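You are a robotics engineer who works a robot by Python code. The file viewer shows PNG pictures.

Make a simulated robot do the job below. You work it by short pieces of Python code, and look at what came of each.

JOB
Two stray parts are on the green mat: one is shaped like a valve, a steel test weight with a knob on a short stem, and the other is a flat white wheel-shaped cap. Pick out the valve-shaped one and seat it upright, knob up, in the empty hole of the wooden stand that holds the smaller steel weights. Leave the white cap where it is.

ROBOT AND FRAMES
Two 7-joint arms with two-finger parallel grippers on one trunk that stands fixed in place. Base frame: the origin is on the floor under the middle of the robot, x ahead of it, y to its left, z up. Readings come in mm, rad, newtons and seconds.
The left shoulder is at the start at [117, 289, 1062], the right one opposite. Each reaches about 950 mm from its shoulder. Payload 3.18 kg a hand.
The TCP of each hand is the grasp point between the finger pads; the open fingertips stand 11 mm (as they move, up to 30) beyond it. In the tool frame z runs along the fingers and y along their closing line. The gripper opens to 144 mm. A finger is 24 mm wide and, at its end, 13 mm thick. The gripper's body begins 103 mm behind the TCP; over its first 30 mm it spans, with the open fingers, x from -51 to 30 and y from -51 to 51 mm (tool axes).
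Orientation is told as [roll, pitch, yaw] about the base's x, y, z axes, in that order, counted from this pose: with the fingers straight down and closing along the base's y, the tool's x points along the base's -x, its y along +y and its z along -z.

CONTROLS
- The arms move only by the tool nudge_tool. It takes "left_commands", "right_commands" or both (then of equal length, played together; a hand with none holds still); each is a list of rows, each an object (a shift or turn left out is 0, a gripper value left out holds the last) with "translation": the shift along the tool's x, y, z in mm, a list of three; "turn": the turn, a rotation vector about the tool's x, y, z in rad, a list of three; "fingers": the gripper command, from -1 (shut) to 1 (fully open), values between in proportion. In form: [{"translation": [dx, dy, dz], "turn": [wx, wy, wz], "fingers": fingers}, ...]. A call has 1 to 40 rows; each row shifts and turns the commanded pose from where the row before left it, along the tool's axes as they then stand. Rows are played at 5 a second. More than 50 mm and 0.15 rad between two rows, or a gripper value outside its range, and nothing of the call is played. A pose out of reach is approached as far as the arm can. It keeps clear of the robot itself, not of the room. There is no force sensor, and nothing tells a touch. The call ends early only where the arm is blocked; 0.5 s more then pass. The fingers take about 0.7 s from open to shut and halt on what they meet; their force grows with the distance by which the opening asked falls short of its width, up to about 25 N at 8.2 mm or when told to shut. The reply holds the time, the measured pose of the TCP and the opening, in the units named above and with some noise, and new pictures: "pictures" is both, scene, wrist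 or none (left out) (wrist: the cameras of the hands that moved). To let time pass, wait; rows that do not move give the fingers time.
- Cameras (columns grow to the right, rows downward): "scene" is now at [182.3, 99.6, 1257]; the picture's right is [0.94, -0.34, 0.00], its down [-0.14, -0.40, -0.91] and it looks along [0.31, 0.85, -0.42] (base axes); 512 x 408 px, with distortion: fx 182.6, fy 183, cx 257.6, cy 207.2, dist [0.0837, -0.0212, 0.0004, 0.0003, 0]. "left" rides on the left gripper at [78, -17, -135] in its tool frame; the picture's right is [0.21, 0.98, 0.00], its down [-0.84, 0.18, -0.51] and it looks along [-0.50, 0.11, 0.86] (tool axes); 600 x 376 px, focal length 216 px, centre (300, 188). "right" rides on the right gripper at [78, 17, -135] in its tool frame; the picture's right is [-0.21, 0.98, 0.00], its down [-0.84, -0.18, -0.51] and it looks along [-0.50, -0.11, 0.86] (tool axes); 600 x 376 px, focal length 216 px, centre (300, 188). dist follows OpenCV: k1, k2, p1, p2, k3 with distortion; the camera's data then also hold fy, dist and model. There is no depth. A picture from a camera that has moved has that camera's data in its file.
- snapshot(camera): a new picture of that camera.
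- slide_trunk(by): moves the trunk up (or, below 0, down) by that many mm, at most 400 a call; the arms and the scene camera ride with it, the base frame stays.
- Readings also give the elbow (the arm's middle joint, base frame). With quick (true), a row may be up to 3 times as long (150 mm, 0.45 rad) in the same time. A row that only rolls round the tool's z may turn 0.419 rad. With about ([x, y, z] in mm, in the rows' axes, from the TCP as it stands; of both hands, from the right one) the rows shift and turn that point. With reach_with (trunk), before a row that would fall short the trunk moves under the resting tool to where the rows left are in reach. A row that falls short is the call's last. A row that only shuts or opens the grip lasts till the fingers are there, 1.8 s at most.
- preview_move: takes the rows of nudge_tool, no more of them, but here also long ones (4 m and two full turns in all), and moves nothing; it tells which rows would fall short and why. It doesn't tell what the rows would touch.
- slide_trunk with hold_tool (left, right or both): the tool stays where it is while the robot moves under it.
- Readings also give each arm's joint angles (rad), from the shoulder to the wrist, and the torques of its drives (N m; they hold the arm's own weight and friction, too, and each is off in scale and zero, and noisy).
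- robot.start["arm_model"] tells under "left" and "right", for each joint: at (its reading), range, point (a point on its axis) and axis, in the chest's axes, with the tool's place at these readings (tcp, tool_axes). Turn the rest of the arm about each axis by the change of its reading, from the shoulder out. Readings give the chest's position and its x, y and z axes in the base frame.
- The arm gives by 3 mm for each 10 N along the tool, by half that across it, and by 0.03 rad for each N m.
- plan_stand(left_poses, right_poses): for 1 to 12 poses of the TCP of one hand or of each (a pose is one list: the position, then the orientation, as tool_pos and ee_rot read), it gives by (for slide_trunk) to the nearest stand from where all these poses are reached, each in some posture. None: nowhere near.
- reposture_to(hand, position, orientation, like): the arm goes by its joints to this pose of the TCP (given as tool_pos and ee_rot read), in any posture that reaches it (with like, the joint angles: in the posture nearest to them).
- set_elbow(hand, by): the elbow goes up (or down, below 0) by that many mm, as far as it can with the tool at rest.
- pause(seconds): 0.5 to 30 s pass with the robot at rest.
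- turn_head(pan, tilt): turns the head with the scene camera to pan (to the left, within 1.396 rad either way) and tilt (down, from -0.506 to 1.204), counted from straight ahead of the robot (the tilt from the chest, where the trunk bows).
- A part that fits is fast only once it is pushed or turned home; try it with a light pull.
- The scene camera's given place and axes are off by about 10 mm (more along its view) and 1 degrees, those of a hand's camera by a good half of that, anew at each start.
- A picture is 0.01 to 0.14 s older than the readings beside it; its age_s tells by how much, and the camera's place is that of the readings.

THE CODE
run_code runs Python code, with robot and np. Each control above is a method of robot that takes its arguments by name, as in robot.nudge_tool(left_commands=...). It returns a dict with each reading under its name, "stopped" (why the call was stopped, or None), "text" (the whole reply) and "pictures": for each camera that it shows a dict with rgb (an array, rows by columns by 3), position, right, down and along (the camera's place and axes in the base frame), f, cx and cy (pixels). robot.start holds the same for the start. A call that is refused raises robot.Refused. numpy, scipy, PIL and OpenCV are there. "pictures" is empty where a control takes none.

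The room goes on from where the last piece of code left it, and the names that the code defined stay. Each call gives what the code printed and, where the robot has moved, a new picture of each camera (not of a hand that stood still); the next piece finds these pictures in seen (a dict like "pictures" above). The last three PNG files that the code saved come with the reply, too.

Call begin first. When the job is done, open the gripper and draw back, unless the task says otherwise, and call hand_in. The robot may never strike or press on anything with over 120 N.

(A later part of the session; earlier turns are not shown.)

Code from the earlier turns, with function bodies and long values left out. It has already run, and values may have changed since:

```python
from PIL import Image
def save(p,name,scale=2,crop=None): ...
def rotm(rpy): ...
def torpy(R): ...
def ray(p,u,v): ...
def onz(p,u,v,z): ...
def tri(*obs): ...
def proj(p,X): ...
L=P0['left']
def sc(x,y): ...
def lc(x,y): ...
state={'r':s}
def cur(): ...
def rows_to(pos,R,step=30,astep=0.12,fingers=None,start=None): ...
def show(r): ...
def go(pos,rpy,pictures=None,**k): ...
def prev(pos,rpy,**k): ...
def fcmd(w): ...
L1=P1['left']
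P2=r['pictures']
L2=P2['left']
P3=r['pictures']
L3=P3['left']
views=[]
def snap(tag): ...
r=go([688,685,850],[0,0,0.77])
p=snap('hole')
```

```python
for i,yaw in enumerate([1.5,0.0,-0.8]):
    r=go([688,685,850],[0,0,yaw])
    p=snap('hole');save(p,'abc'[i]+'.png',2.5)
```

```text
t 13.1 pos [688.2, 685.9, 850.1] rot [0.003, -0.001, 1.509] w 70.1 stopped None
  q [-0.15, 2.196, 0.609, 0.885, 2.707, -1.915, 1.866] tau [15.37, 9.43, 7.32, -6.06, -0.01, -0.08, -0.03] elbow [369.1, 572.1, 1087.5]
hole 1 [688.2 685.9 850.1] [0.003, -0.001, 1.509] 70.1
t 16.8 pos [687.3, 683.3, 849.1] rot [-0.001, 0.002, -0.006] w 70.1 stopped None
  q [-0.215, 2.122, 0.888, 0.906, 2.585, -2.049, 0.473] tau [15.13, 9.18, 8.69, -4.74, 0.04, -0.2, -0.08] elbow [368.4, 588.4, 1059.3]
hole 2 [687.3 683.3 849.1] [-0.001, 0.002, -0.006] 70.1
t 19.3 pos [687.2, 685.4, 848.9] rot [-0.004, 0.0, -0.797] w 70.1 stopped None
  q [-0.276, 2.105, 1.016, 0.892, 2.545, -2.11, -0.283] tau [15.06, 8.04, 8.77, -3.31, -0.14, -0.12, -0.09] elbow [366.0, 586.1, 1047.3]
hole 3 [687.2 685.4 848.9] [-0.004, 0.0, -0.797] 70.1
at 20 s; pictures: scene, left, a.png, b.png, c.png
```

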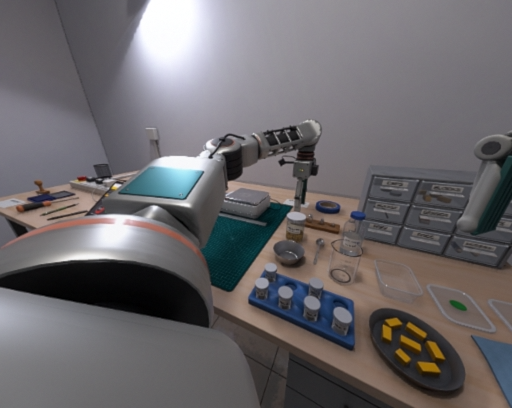

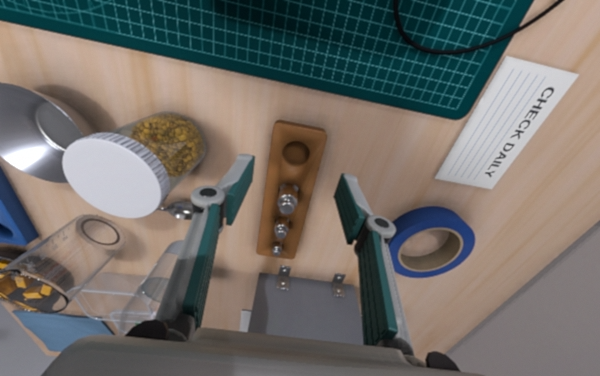

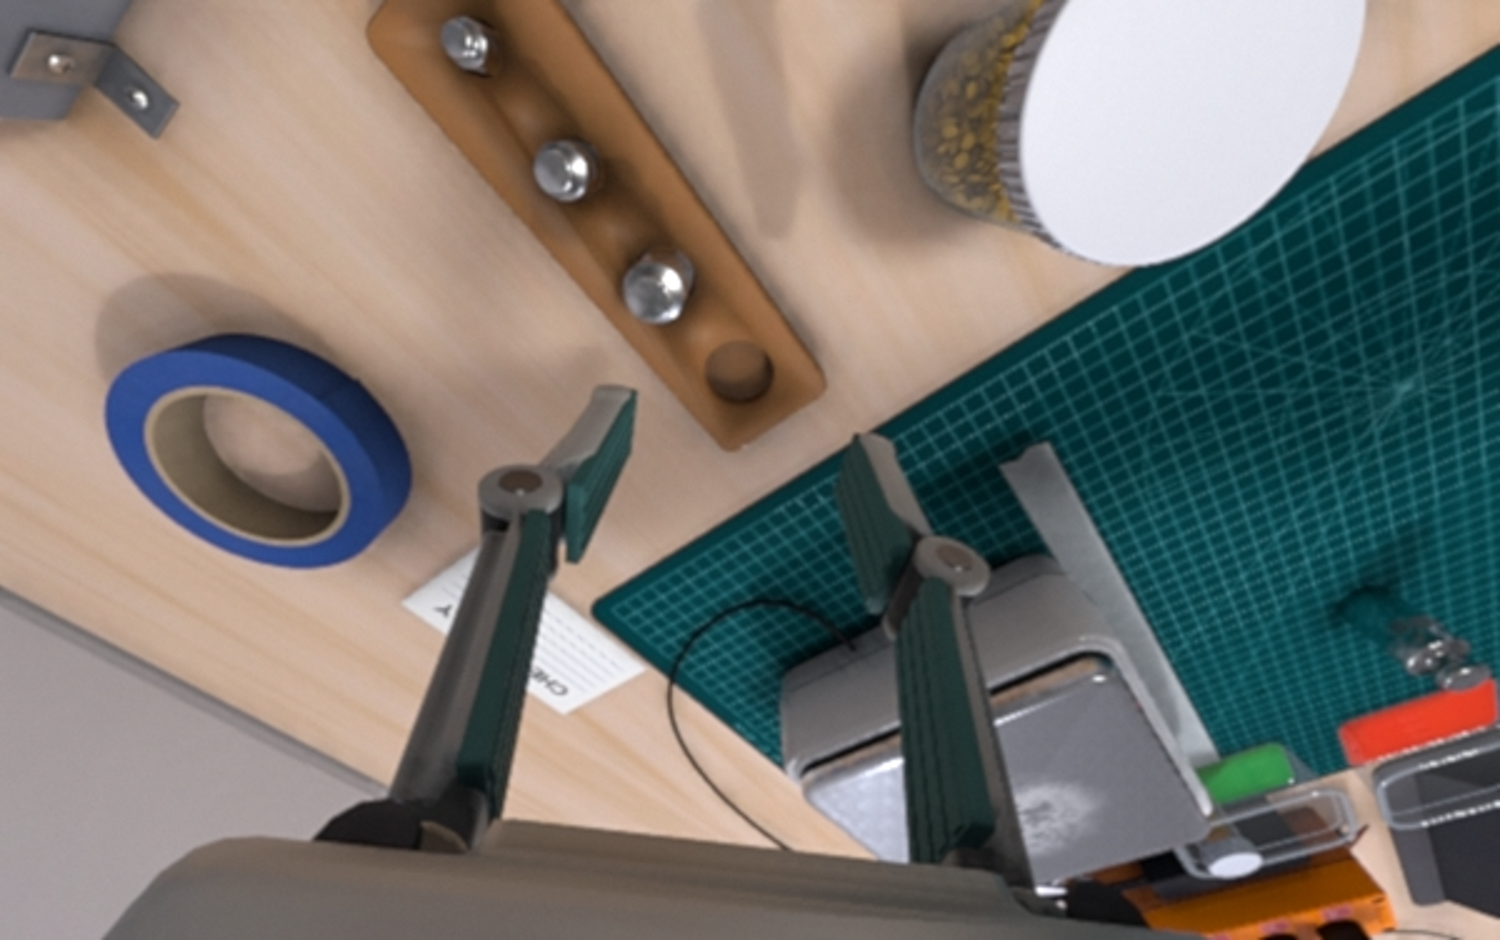

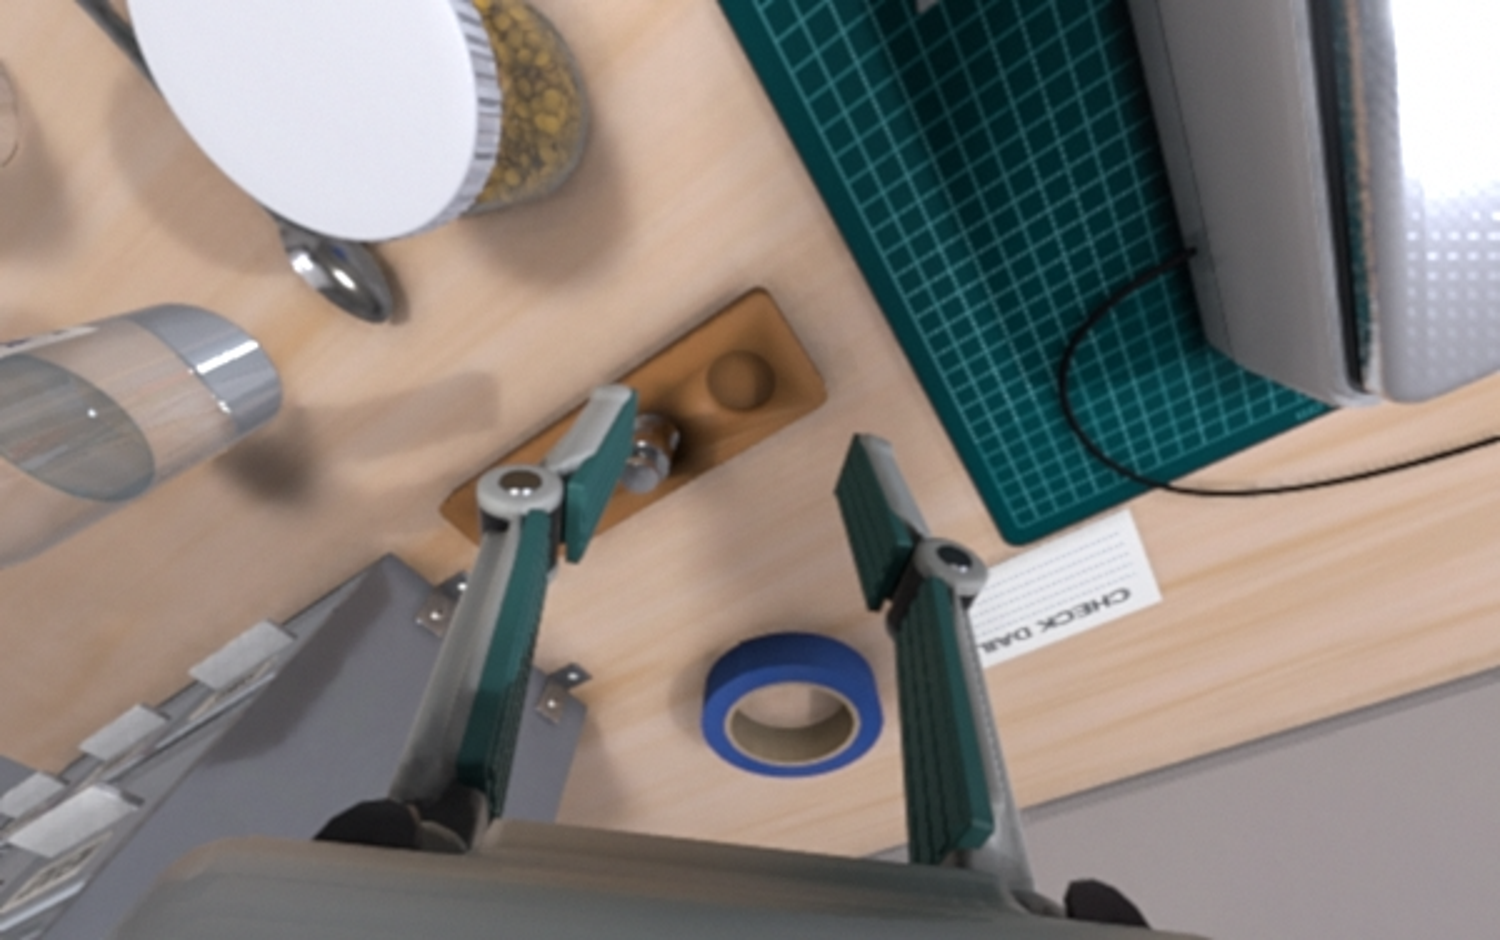

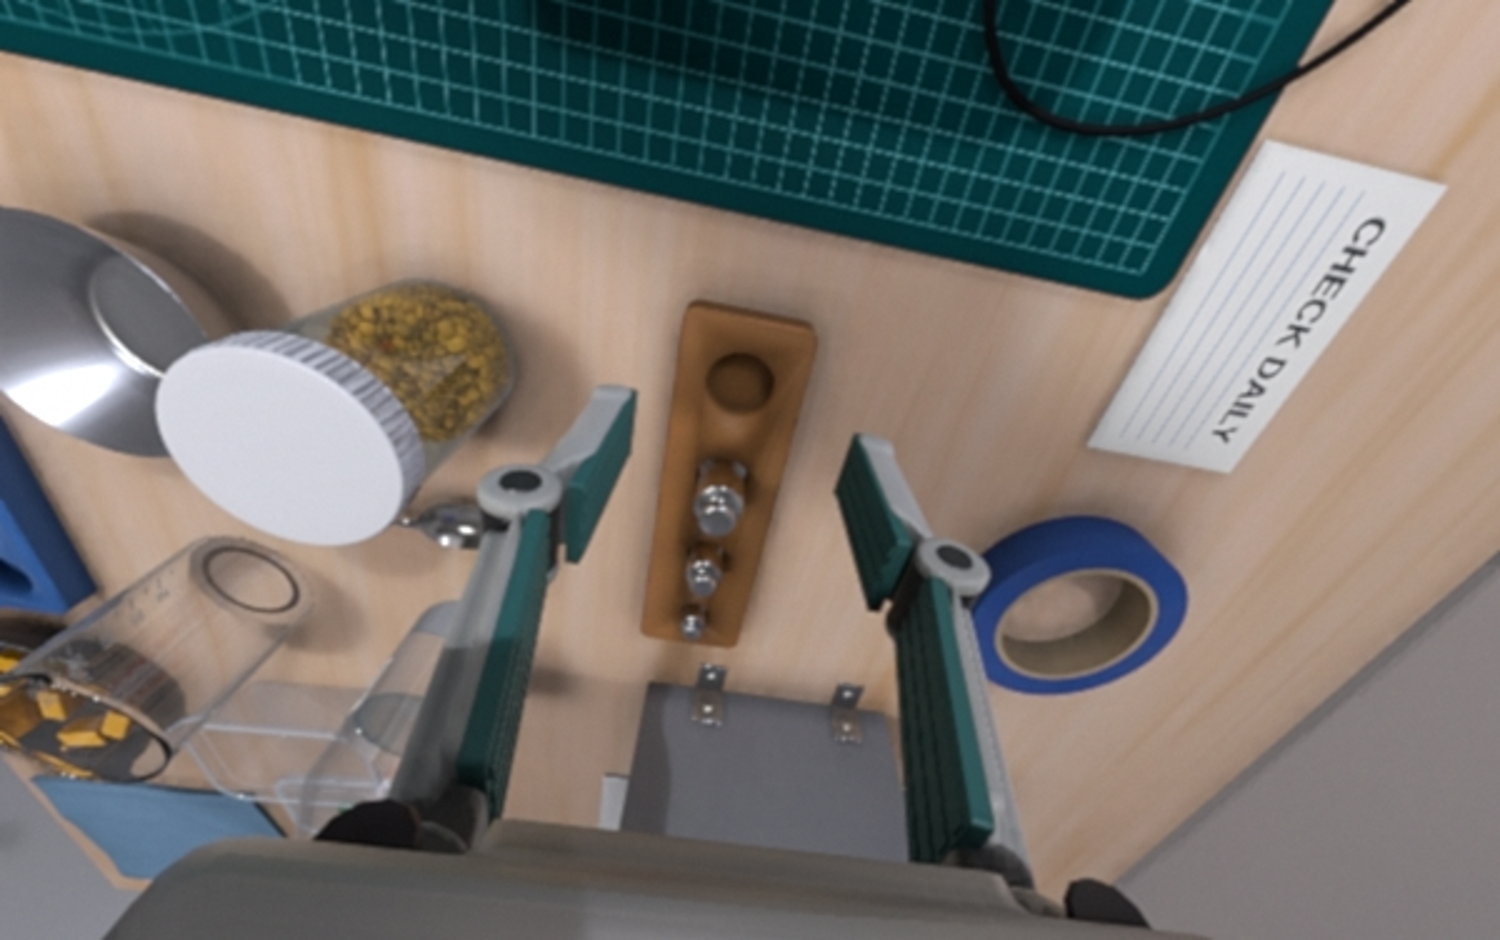

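```python
r=go([688,685,815],[0,0,-0.8],step=15)
p=snap('hole')
def crop(p,c,h=25,sc=10,gamma=1.0):
    x0,y0=int(round(c[0]))-h,int(round(c[1]))-h
    im=Image.fromarray(np.array(p['rgb']).astype(np.uint8)).crop((x0,y0,x0+2*h,y0+2*h)).resize((2*h*sc,2*h*sc),Image.BICUBIC)
    a=np.array(im).astype(float)
    if gamma!=1: a=255*(a/255)**gamma
    return a.astype(np.uint8),(x0,y0)
H=np.array([689,685.5,765.])
tiles=[]
for p in views+[L3]:
    a,o=crop(p,proj(p,H),gamma=0.7);tiles.append(a);print(o,proj(p,H))
Image.fromarray(np.vstack([np.hstack(tiles[:3]),np.hstack(tiles[3:6])])).save('a.png')
save(views[-1],'b.png',2.5)
```

```text
t 20.9 pos [688.0, 684.8, 817.1] rot [0.006, 0.004, -0.804] w 70.1 stopped None
  q [-0.314, 2.072, 1.011, 0.955, 2.48, -2.011, -0.314] tau [14.73, 8.17, 8.9, -3.44, -0.14, -0.11, -0.1] elbow [364.3, 593.4, 1035.0]
hole 4 [688.  684.8 817.1] [0.006, 0.004, -0.804] 70.1
(272, 124) [297.35712522 148.85421261]
(271, 123) [296.05762596 148.32227985]
(277, 126) [301.69825894 150.73300007]
(276, 125) [301.38131383 149.78401001]
(275, 137) [300.28442781 161.55317322]
(237, 134) [261.53849467 158.56764211]
at 21 s; pictures: scene, left, a.png, b.png
```

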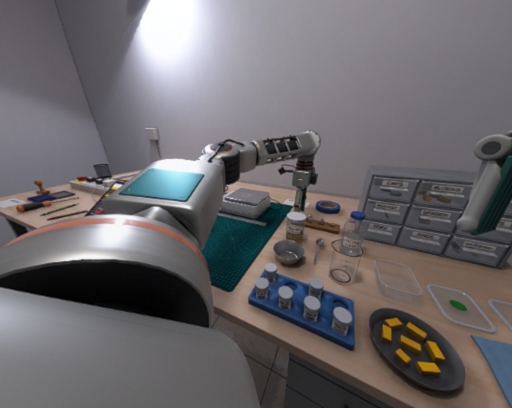

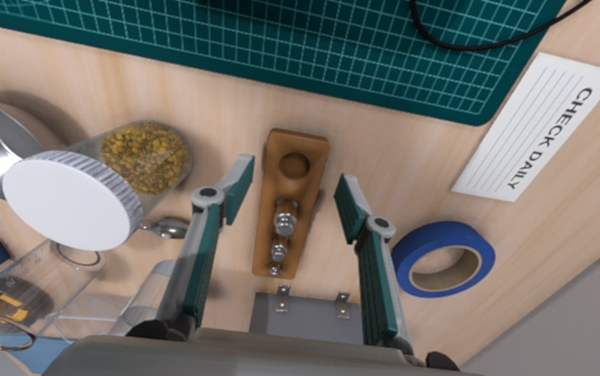

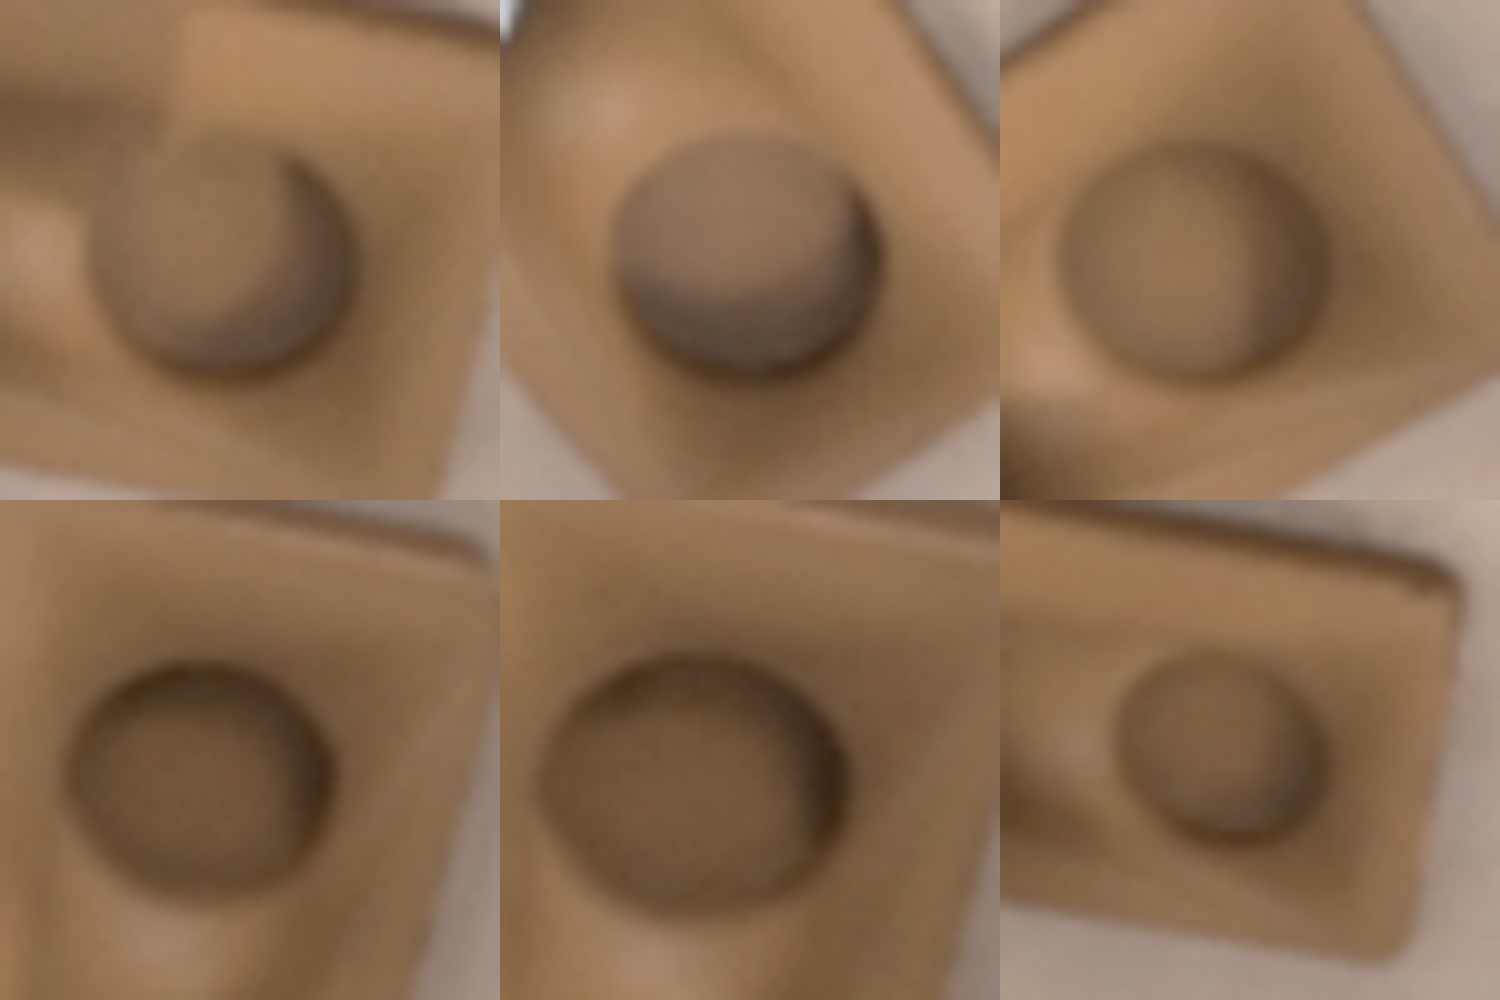

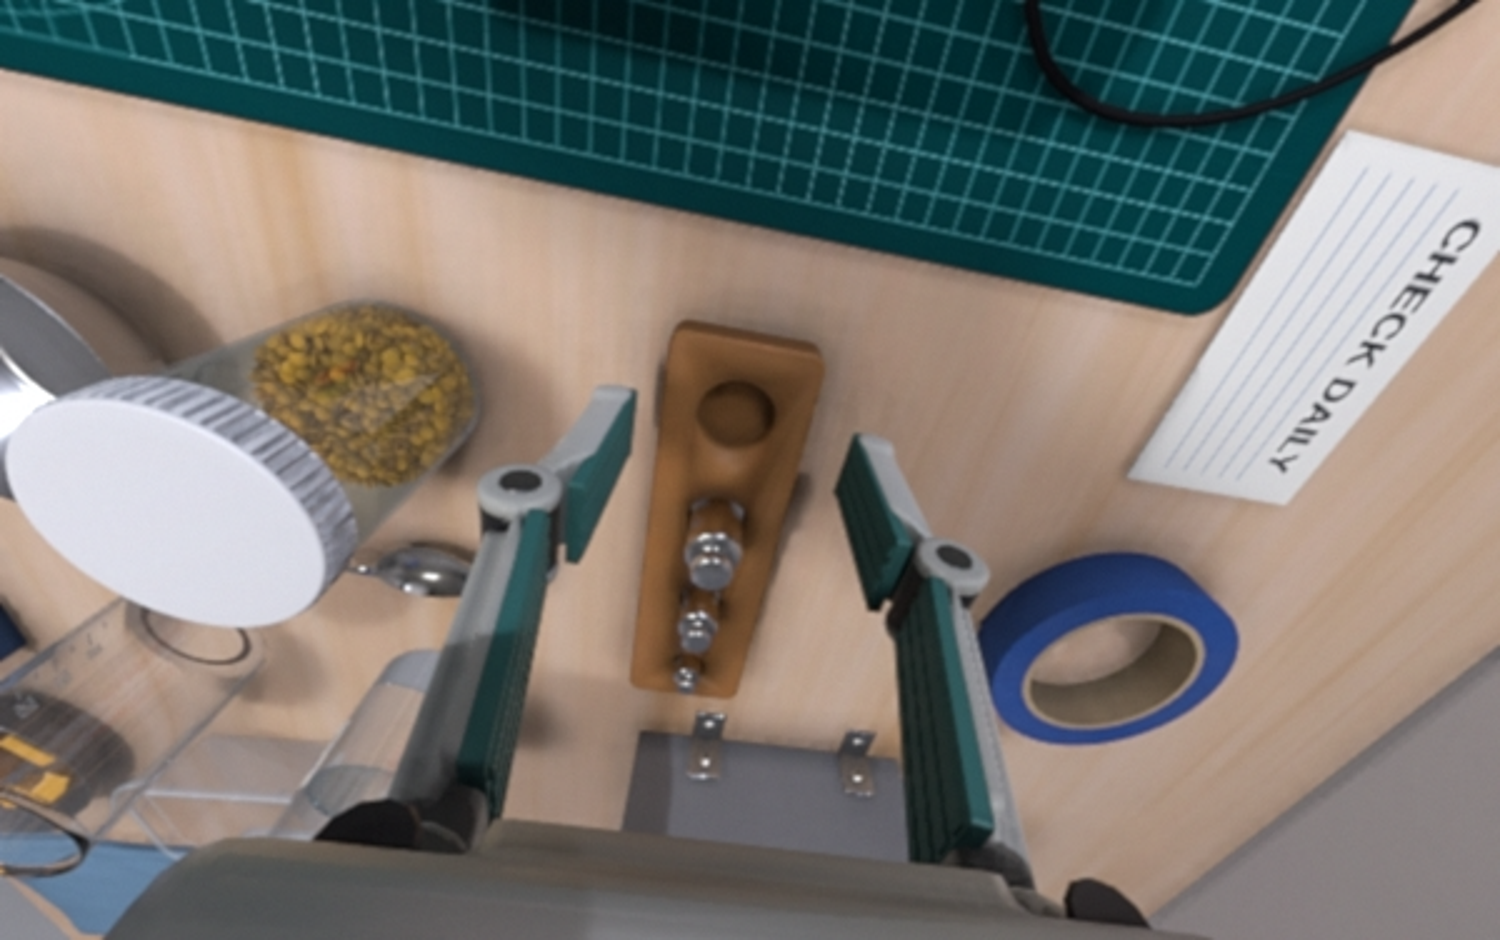

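```python
print('tablet',tri((L1,1320/2.5,520/2.5),sc(183,266)))
print('red box rim',tri((L1,1197/2.5,330/2.5),(L2,1470/2.5,293/2.5)))
r=go([680,690,890],[0,0,-0.8])
prev([420,730,900],[0,0,-0.8])
prev([320,773,800],[0,0,-0.8])
```

```text
tablet (array([166. , 912.8, 864. ]), [7.1, 7.1])
red box rim (array([151.1, 851.5, 798.6]), [0.6, 0.6])
t 22.8 pos [682.0, 690.9, 888.7] rot [-0.002, -0.005, -0.8] w 70.1 stopped None
  q [-0.286, 2.129, 1.1, 0.819, 2.574, -2.244, -0.237] tau [15.79, 8.66, 8.16, -3.09, 0.04, -0.23, 0.0] elbow [369.8, 583.2, 1059.7]
every row is in reach
every row is in reach
at 23 s; pictures: scene, left
```

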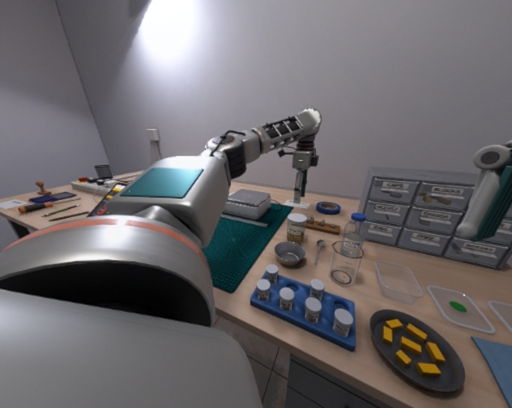

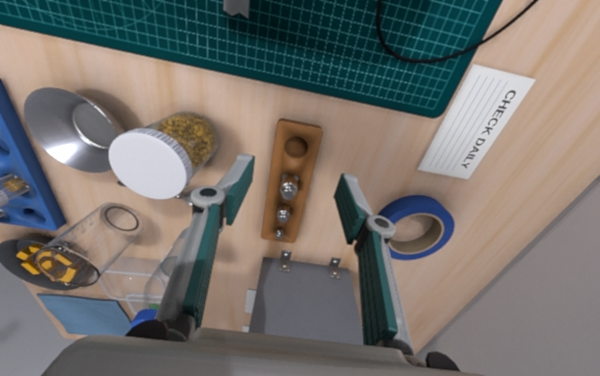

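```python
p=snap('hole')
r=go([480,730,895],[0,0,-0.8])
p=snap('mid');save(p,'a.png',2.5)
r=go([320,773,865],[0,0,-0.8])
p=snap('weight');save(p,'b.png',2.5)
```

```text
hole 5 [682.  690.9 888.7] [-0.002, -0.005, -0.8] 70.1
t 26.1 pos [476.3, 729.9, 894.6] rot [0.005, 0.001, -0.8] w 70.1 stopped None
  q [1.487, 1.66, -0.307, 1.457, 2.817, -2.796, 0.278] tau [6.61, 12.41, 9.92, -0.36, -0.14, -0.15, -0.06] elbow [186.0, 653.1, 994.2]
mid 6 [476.3 729.9 894.6] [0.005, 0.001, -0.8] 70.1
t 28.4 pos [322.5, 772.1, 865.4] rot [-0.003, -0.003, -0.8] w 70.1 stopped None
  q [1.897, 2.112, -0.981, 1.609, 2.613, -2.274, -0.393] tau [-1.4, 7.2, 11.87, -3.37, 0.03, -0.23, 0.01] elbow [37.4, 612.9, 1029.7]
weight 7 [322.5 772.1 865.4] [-0.003, -0.003, -0.8] 70.1
at 29 s; pictures: scene, left, a.png, b.png
```

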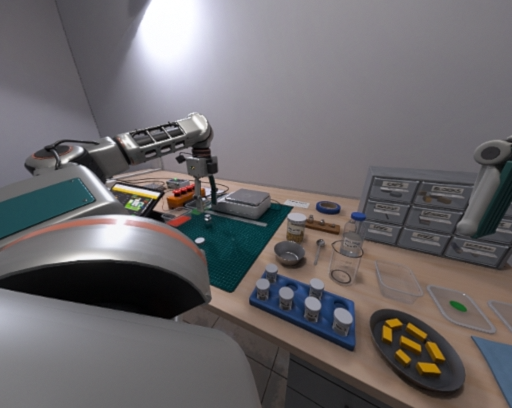

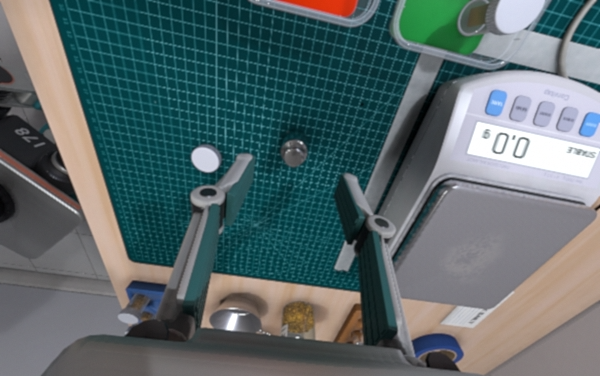

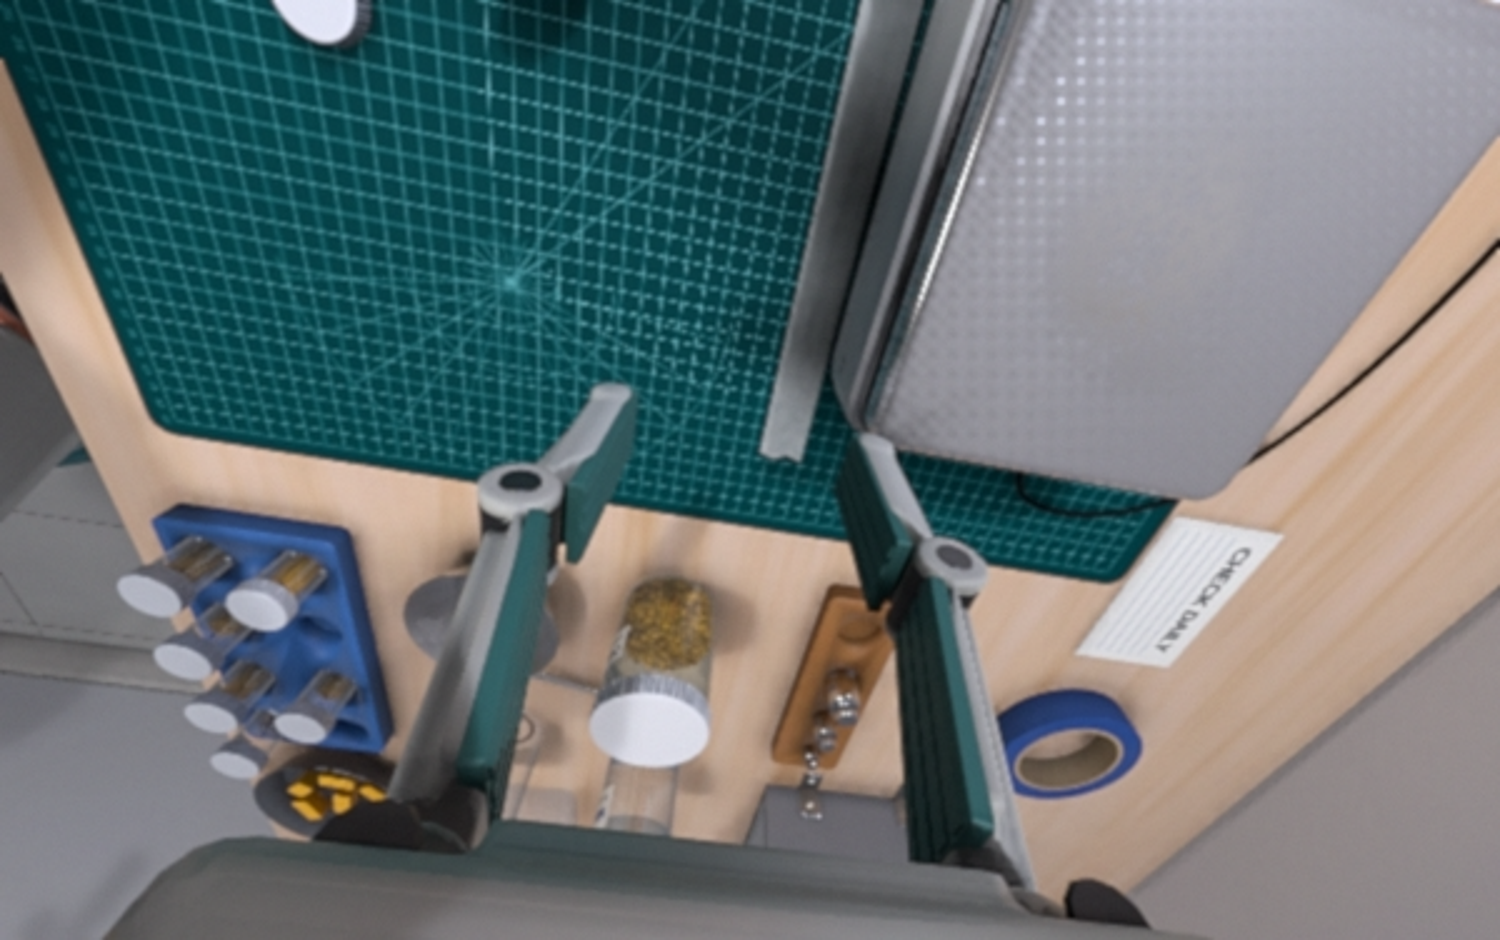

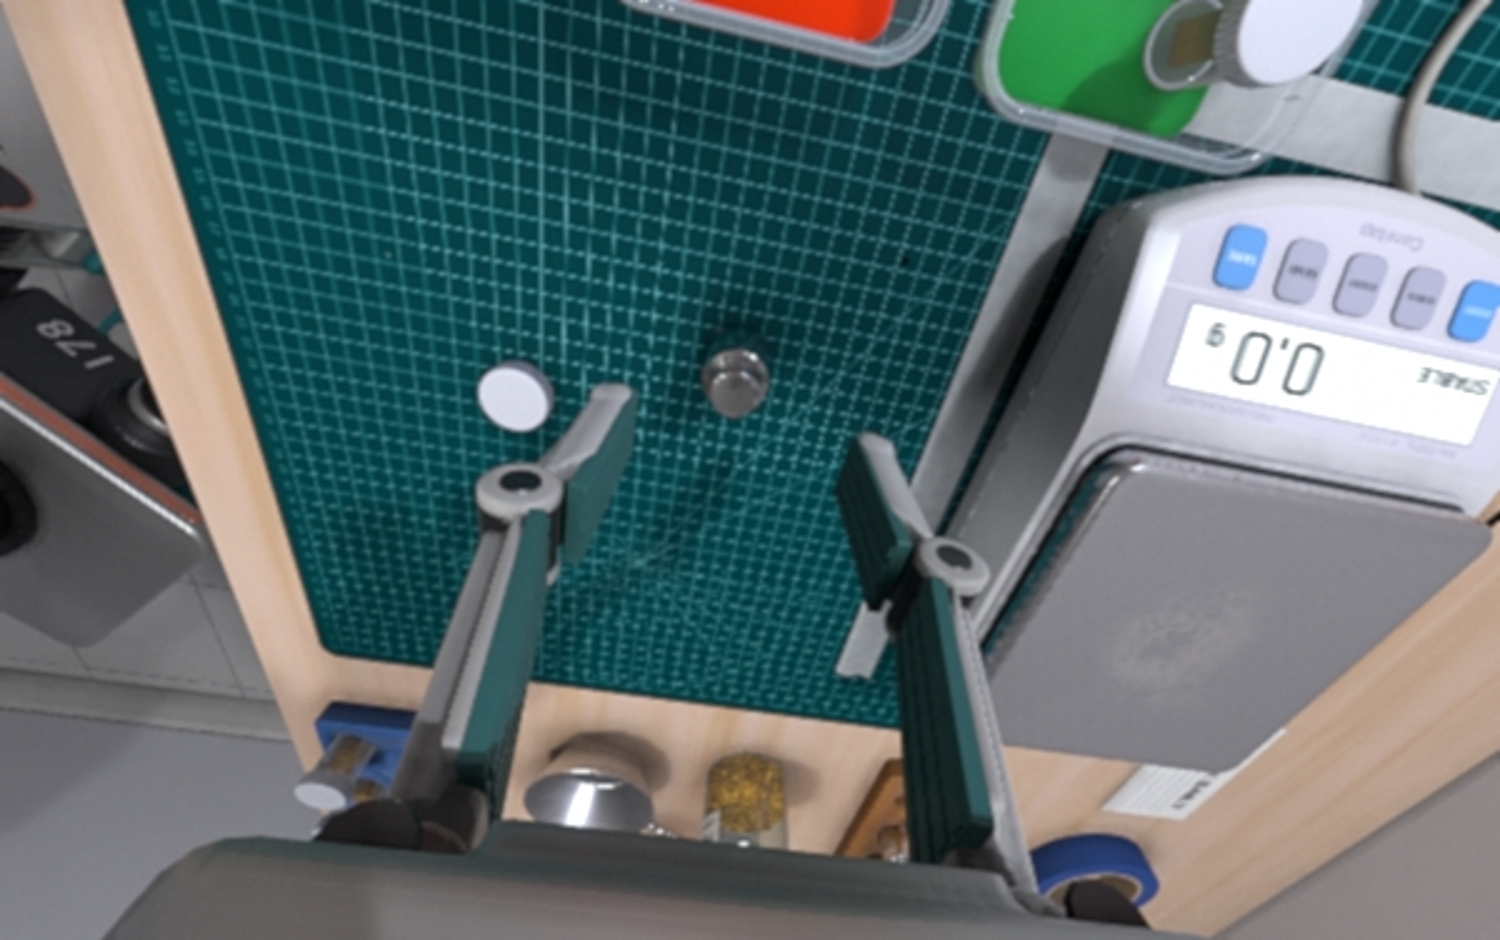

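```python
r=go([321,773,855],[0,0,0.0]);p=snap('weight');save(p,'b.png',2.5)
r=go([321,773,855],[0,0,0.8]);p=snap('weight');save(p,'c.png',2.5)
W=np.array([320.5,773.3,790.])
tiles=[]
for p in views[7:10]+[L,L1,L2]:
    a,o=crop(p,proj(p,W),gamma=0.6);tiles.append(a);print(o,proj(p,W))
Image.fromarray(np.vstack([np.hstack(tiles[:3]),np.hstack(tiles[3:6])])).save('a.png')
```

```text
t 30.9 pos [320.5, 773.5, 855.3] rot [-0.001, -0.001, 0.002] w 70.1 stopped None
  q [1.717, 2.182, -0.99, 1.627, 2.566, -2.03, 0.229] tau [-1.01, 9.21, 11.0, -3.78, -0.11, -0.23, -0.04] elbow [33.7, 600.5, 1073.1]
weight 8 [320.5 773.5 855.3] [-0.001, -0.001, 0.002] 70.1
t 33.3 pos [320.9, 773.3, 855.5] rot [0.004, 0.004, 0.799] w 70.1 stopped None
  q [1.485, 2.276, -0.976, 1.623, 2.613, -1.799, 0.84] tau [-1.4, 12.01, 10.26, -6.24, 0.03, -0.13, -0.02] elbow [45.7, 582.9, 1120.8]
weight 9 [320.9 773.3 855.5] [0.004, 0.004, 0.799] 70.1
(275, 126) [300.15103237 151.18202514]
(274, 131) [298.97640393 156.3563255 ]
(275, 131) [299.81016062 155.73835922]
(439, 133) [463.99730358 157.89050097]
(296, 127) [321.21271349 151.96006879]
(409, 113) [433.68074423 137.90452276]
at 34 s; pictures: scene, left, b.png, c.png, a.png
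```

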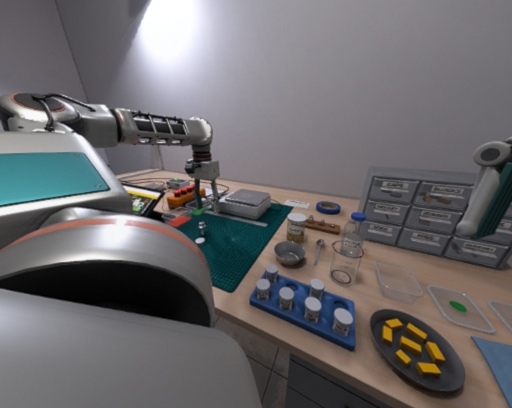

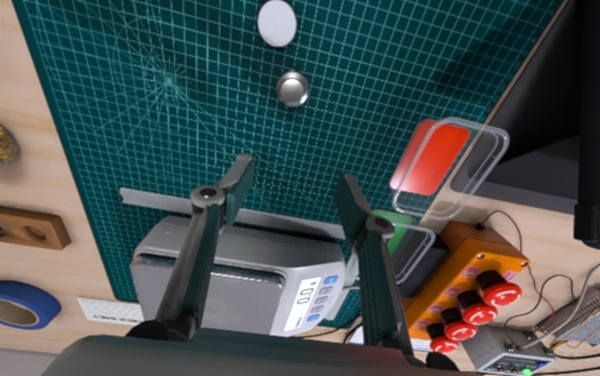

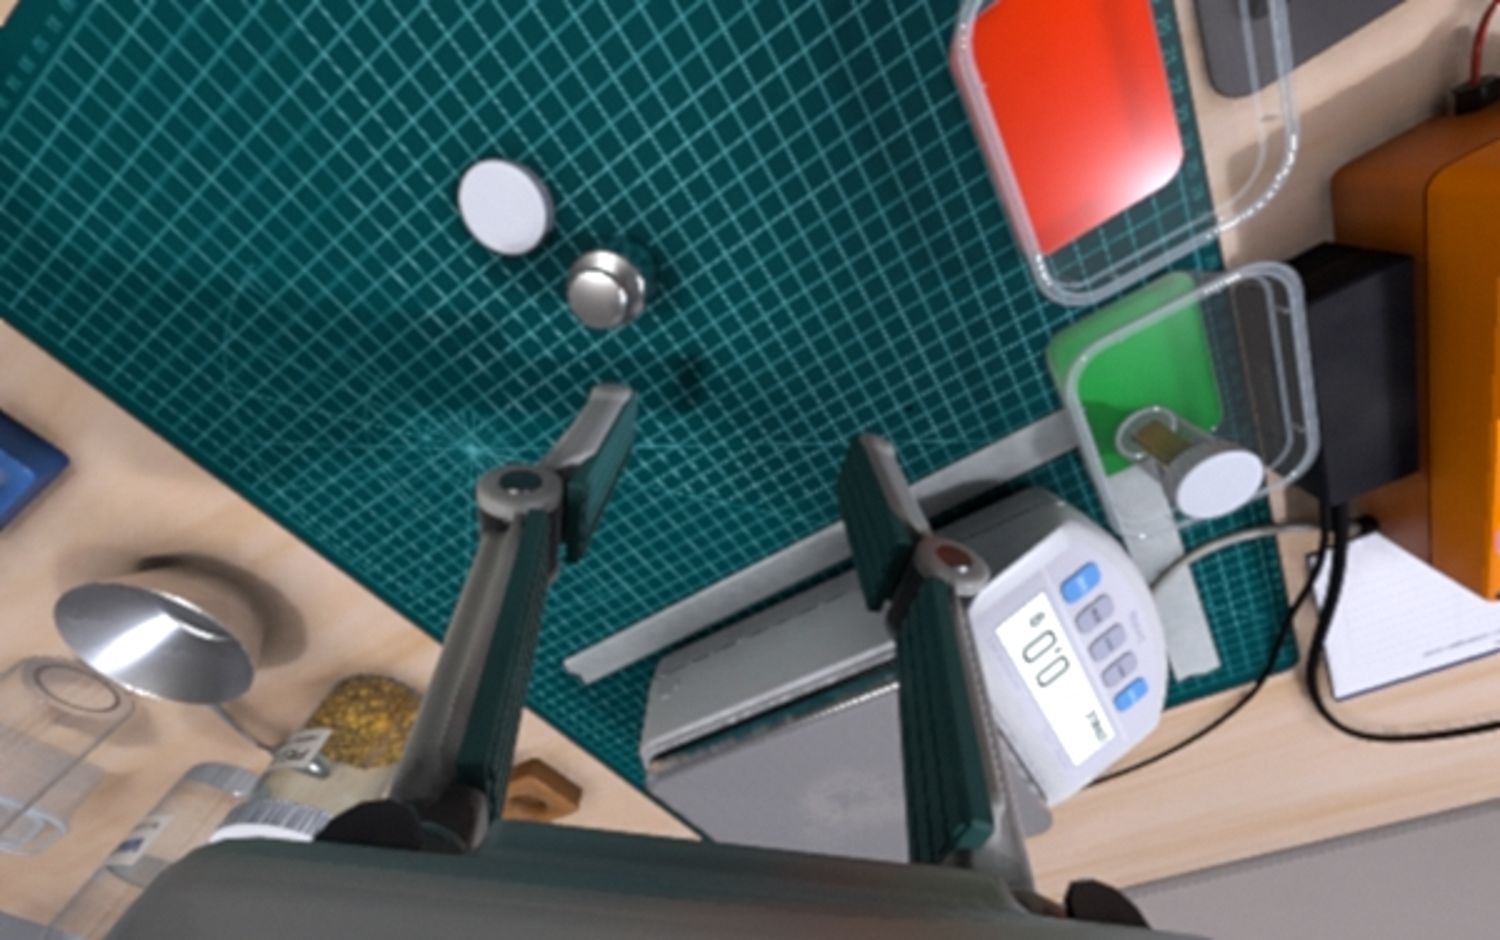

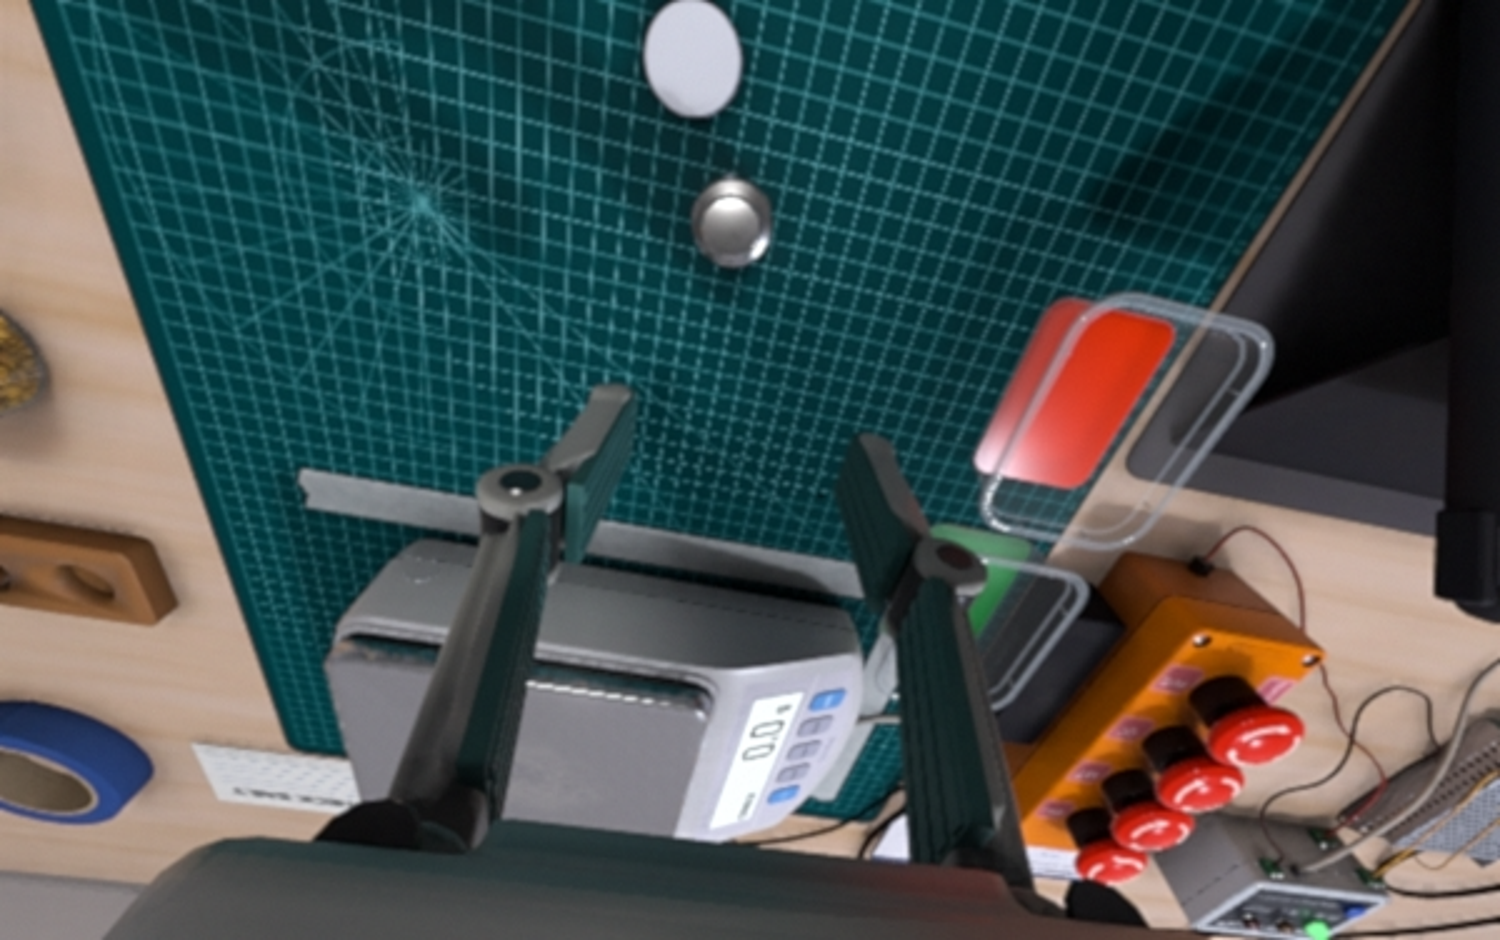

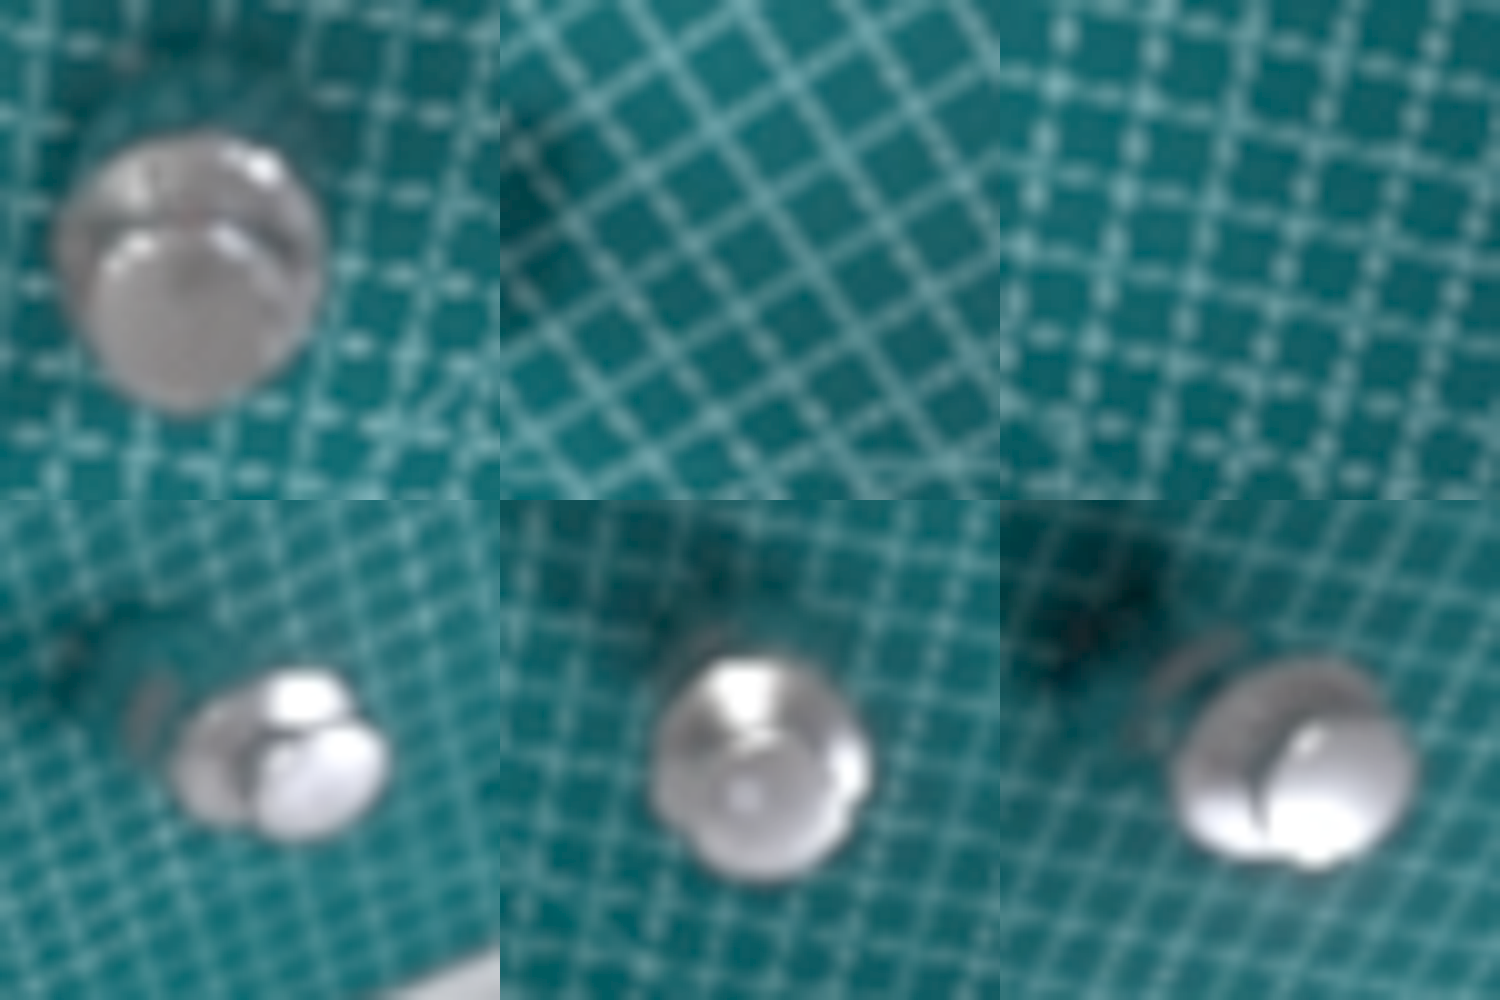

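```python
v7,v8,v9=views[7:10]
print('cap',tri((v8,503/2.5,207/2.5),(v9,692/2.5,58/2.5)),tri((v7,514/2.5,398/2.5),(v9,692/2.5,58/2.5)))
print('knob',tri((v8,599/2.5,299/2.5),(v9,730/2.5,231/2.5)))
print('knob v7 @806',onz(v7,275+18.8,126+32,806), 'v8',onz(v8,599/2.5,299/2.5,806),'v9',onz(v9,730/2.5,231/2.5,806))
r=robot.pause(seconds=3)
p=snap('weight')
tiles=[]
for q,c in [(v8,(242,116)),(v9,(292,90)),(p,(292,90))]:
    a,o=crop(q,c,gamma=0.6);tiles.append(a);print(o)
Image.fromarray(np.hstack(tiles)).save('a.png')
r=robot.snapshot(camera='scene');save(r['pictures']['scene'],'s.png',8,(150,150,290,280))
```

```text
cap (array([279. , 672. , 763.8]), [0.6, 0.6]) (array([277.5, 672.4, 766.4]), [2.1, 2.1])
knob (array([293.1, 719.3, 809.1]), [1.2, 1.2])
knob v7 @806 [317.76363802 767.89868364 806.        ] v8 [292.91314653 718.06582151 806.        ] v9 [294.32146846 720.22919459 806.        ]
weight 10 [320.9 773.3 855.5] [0.004, 0.004, 0.799] 70.1
(217, 91)
(267, 65)
(267, 65)
at 37 s; pictures: scene, a.png, s.png
```

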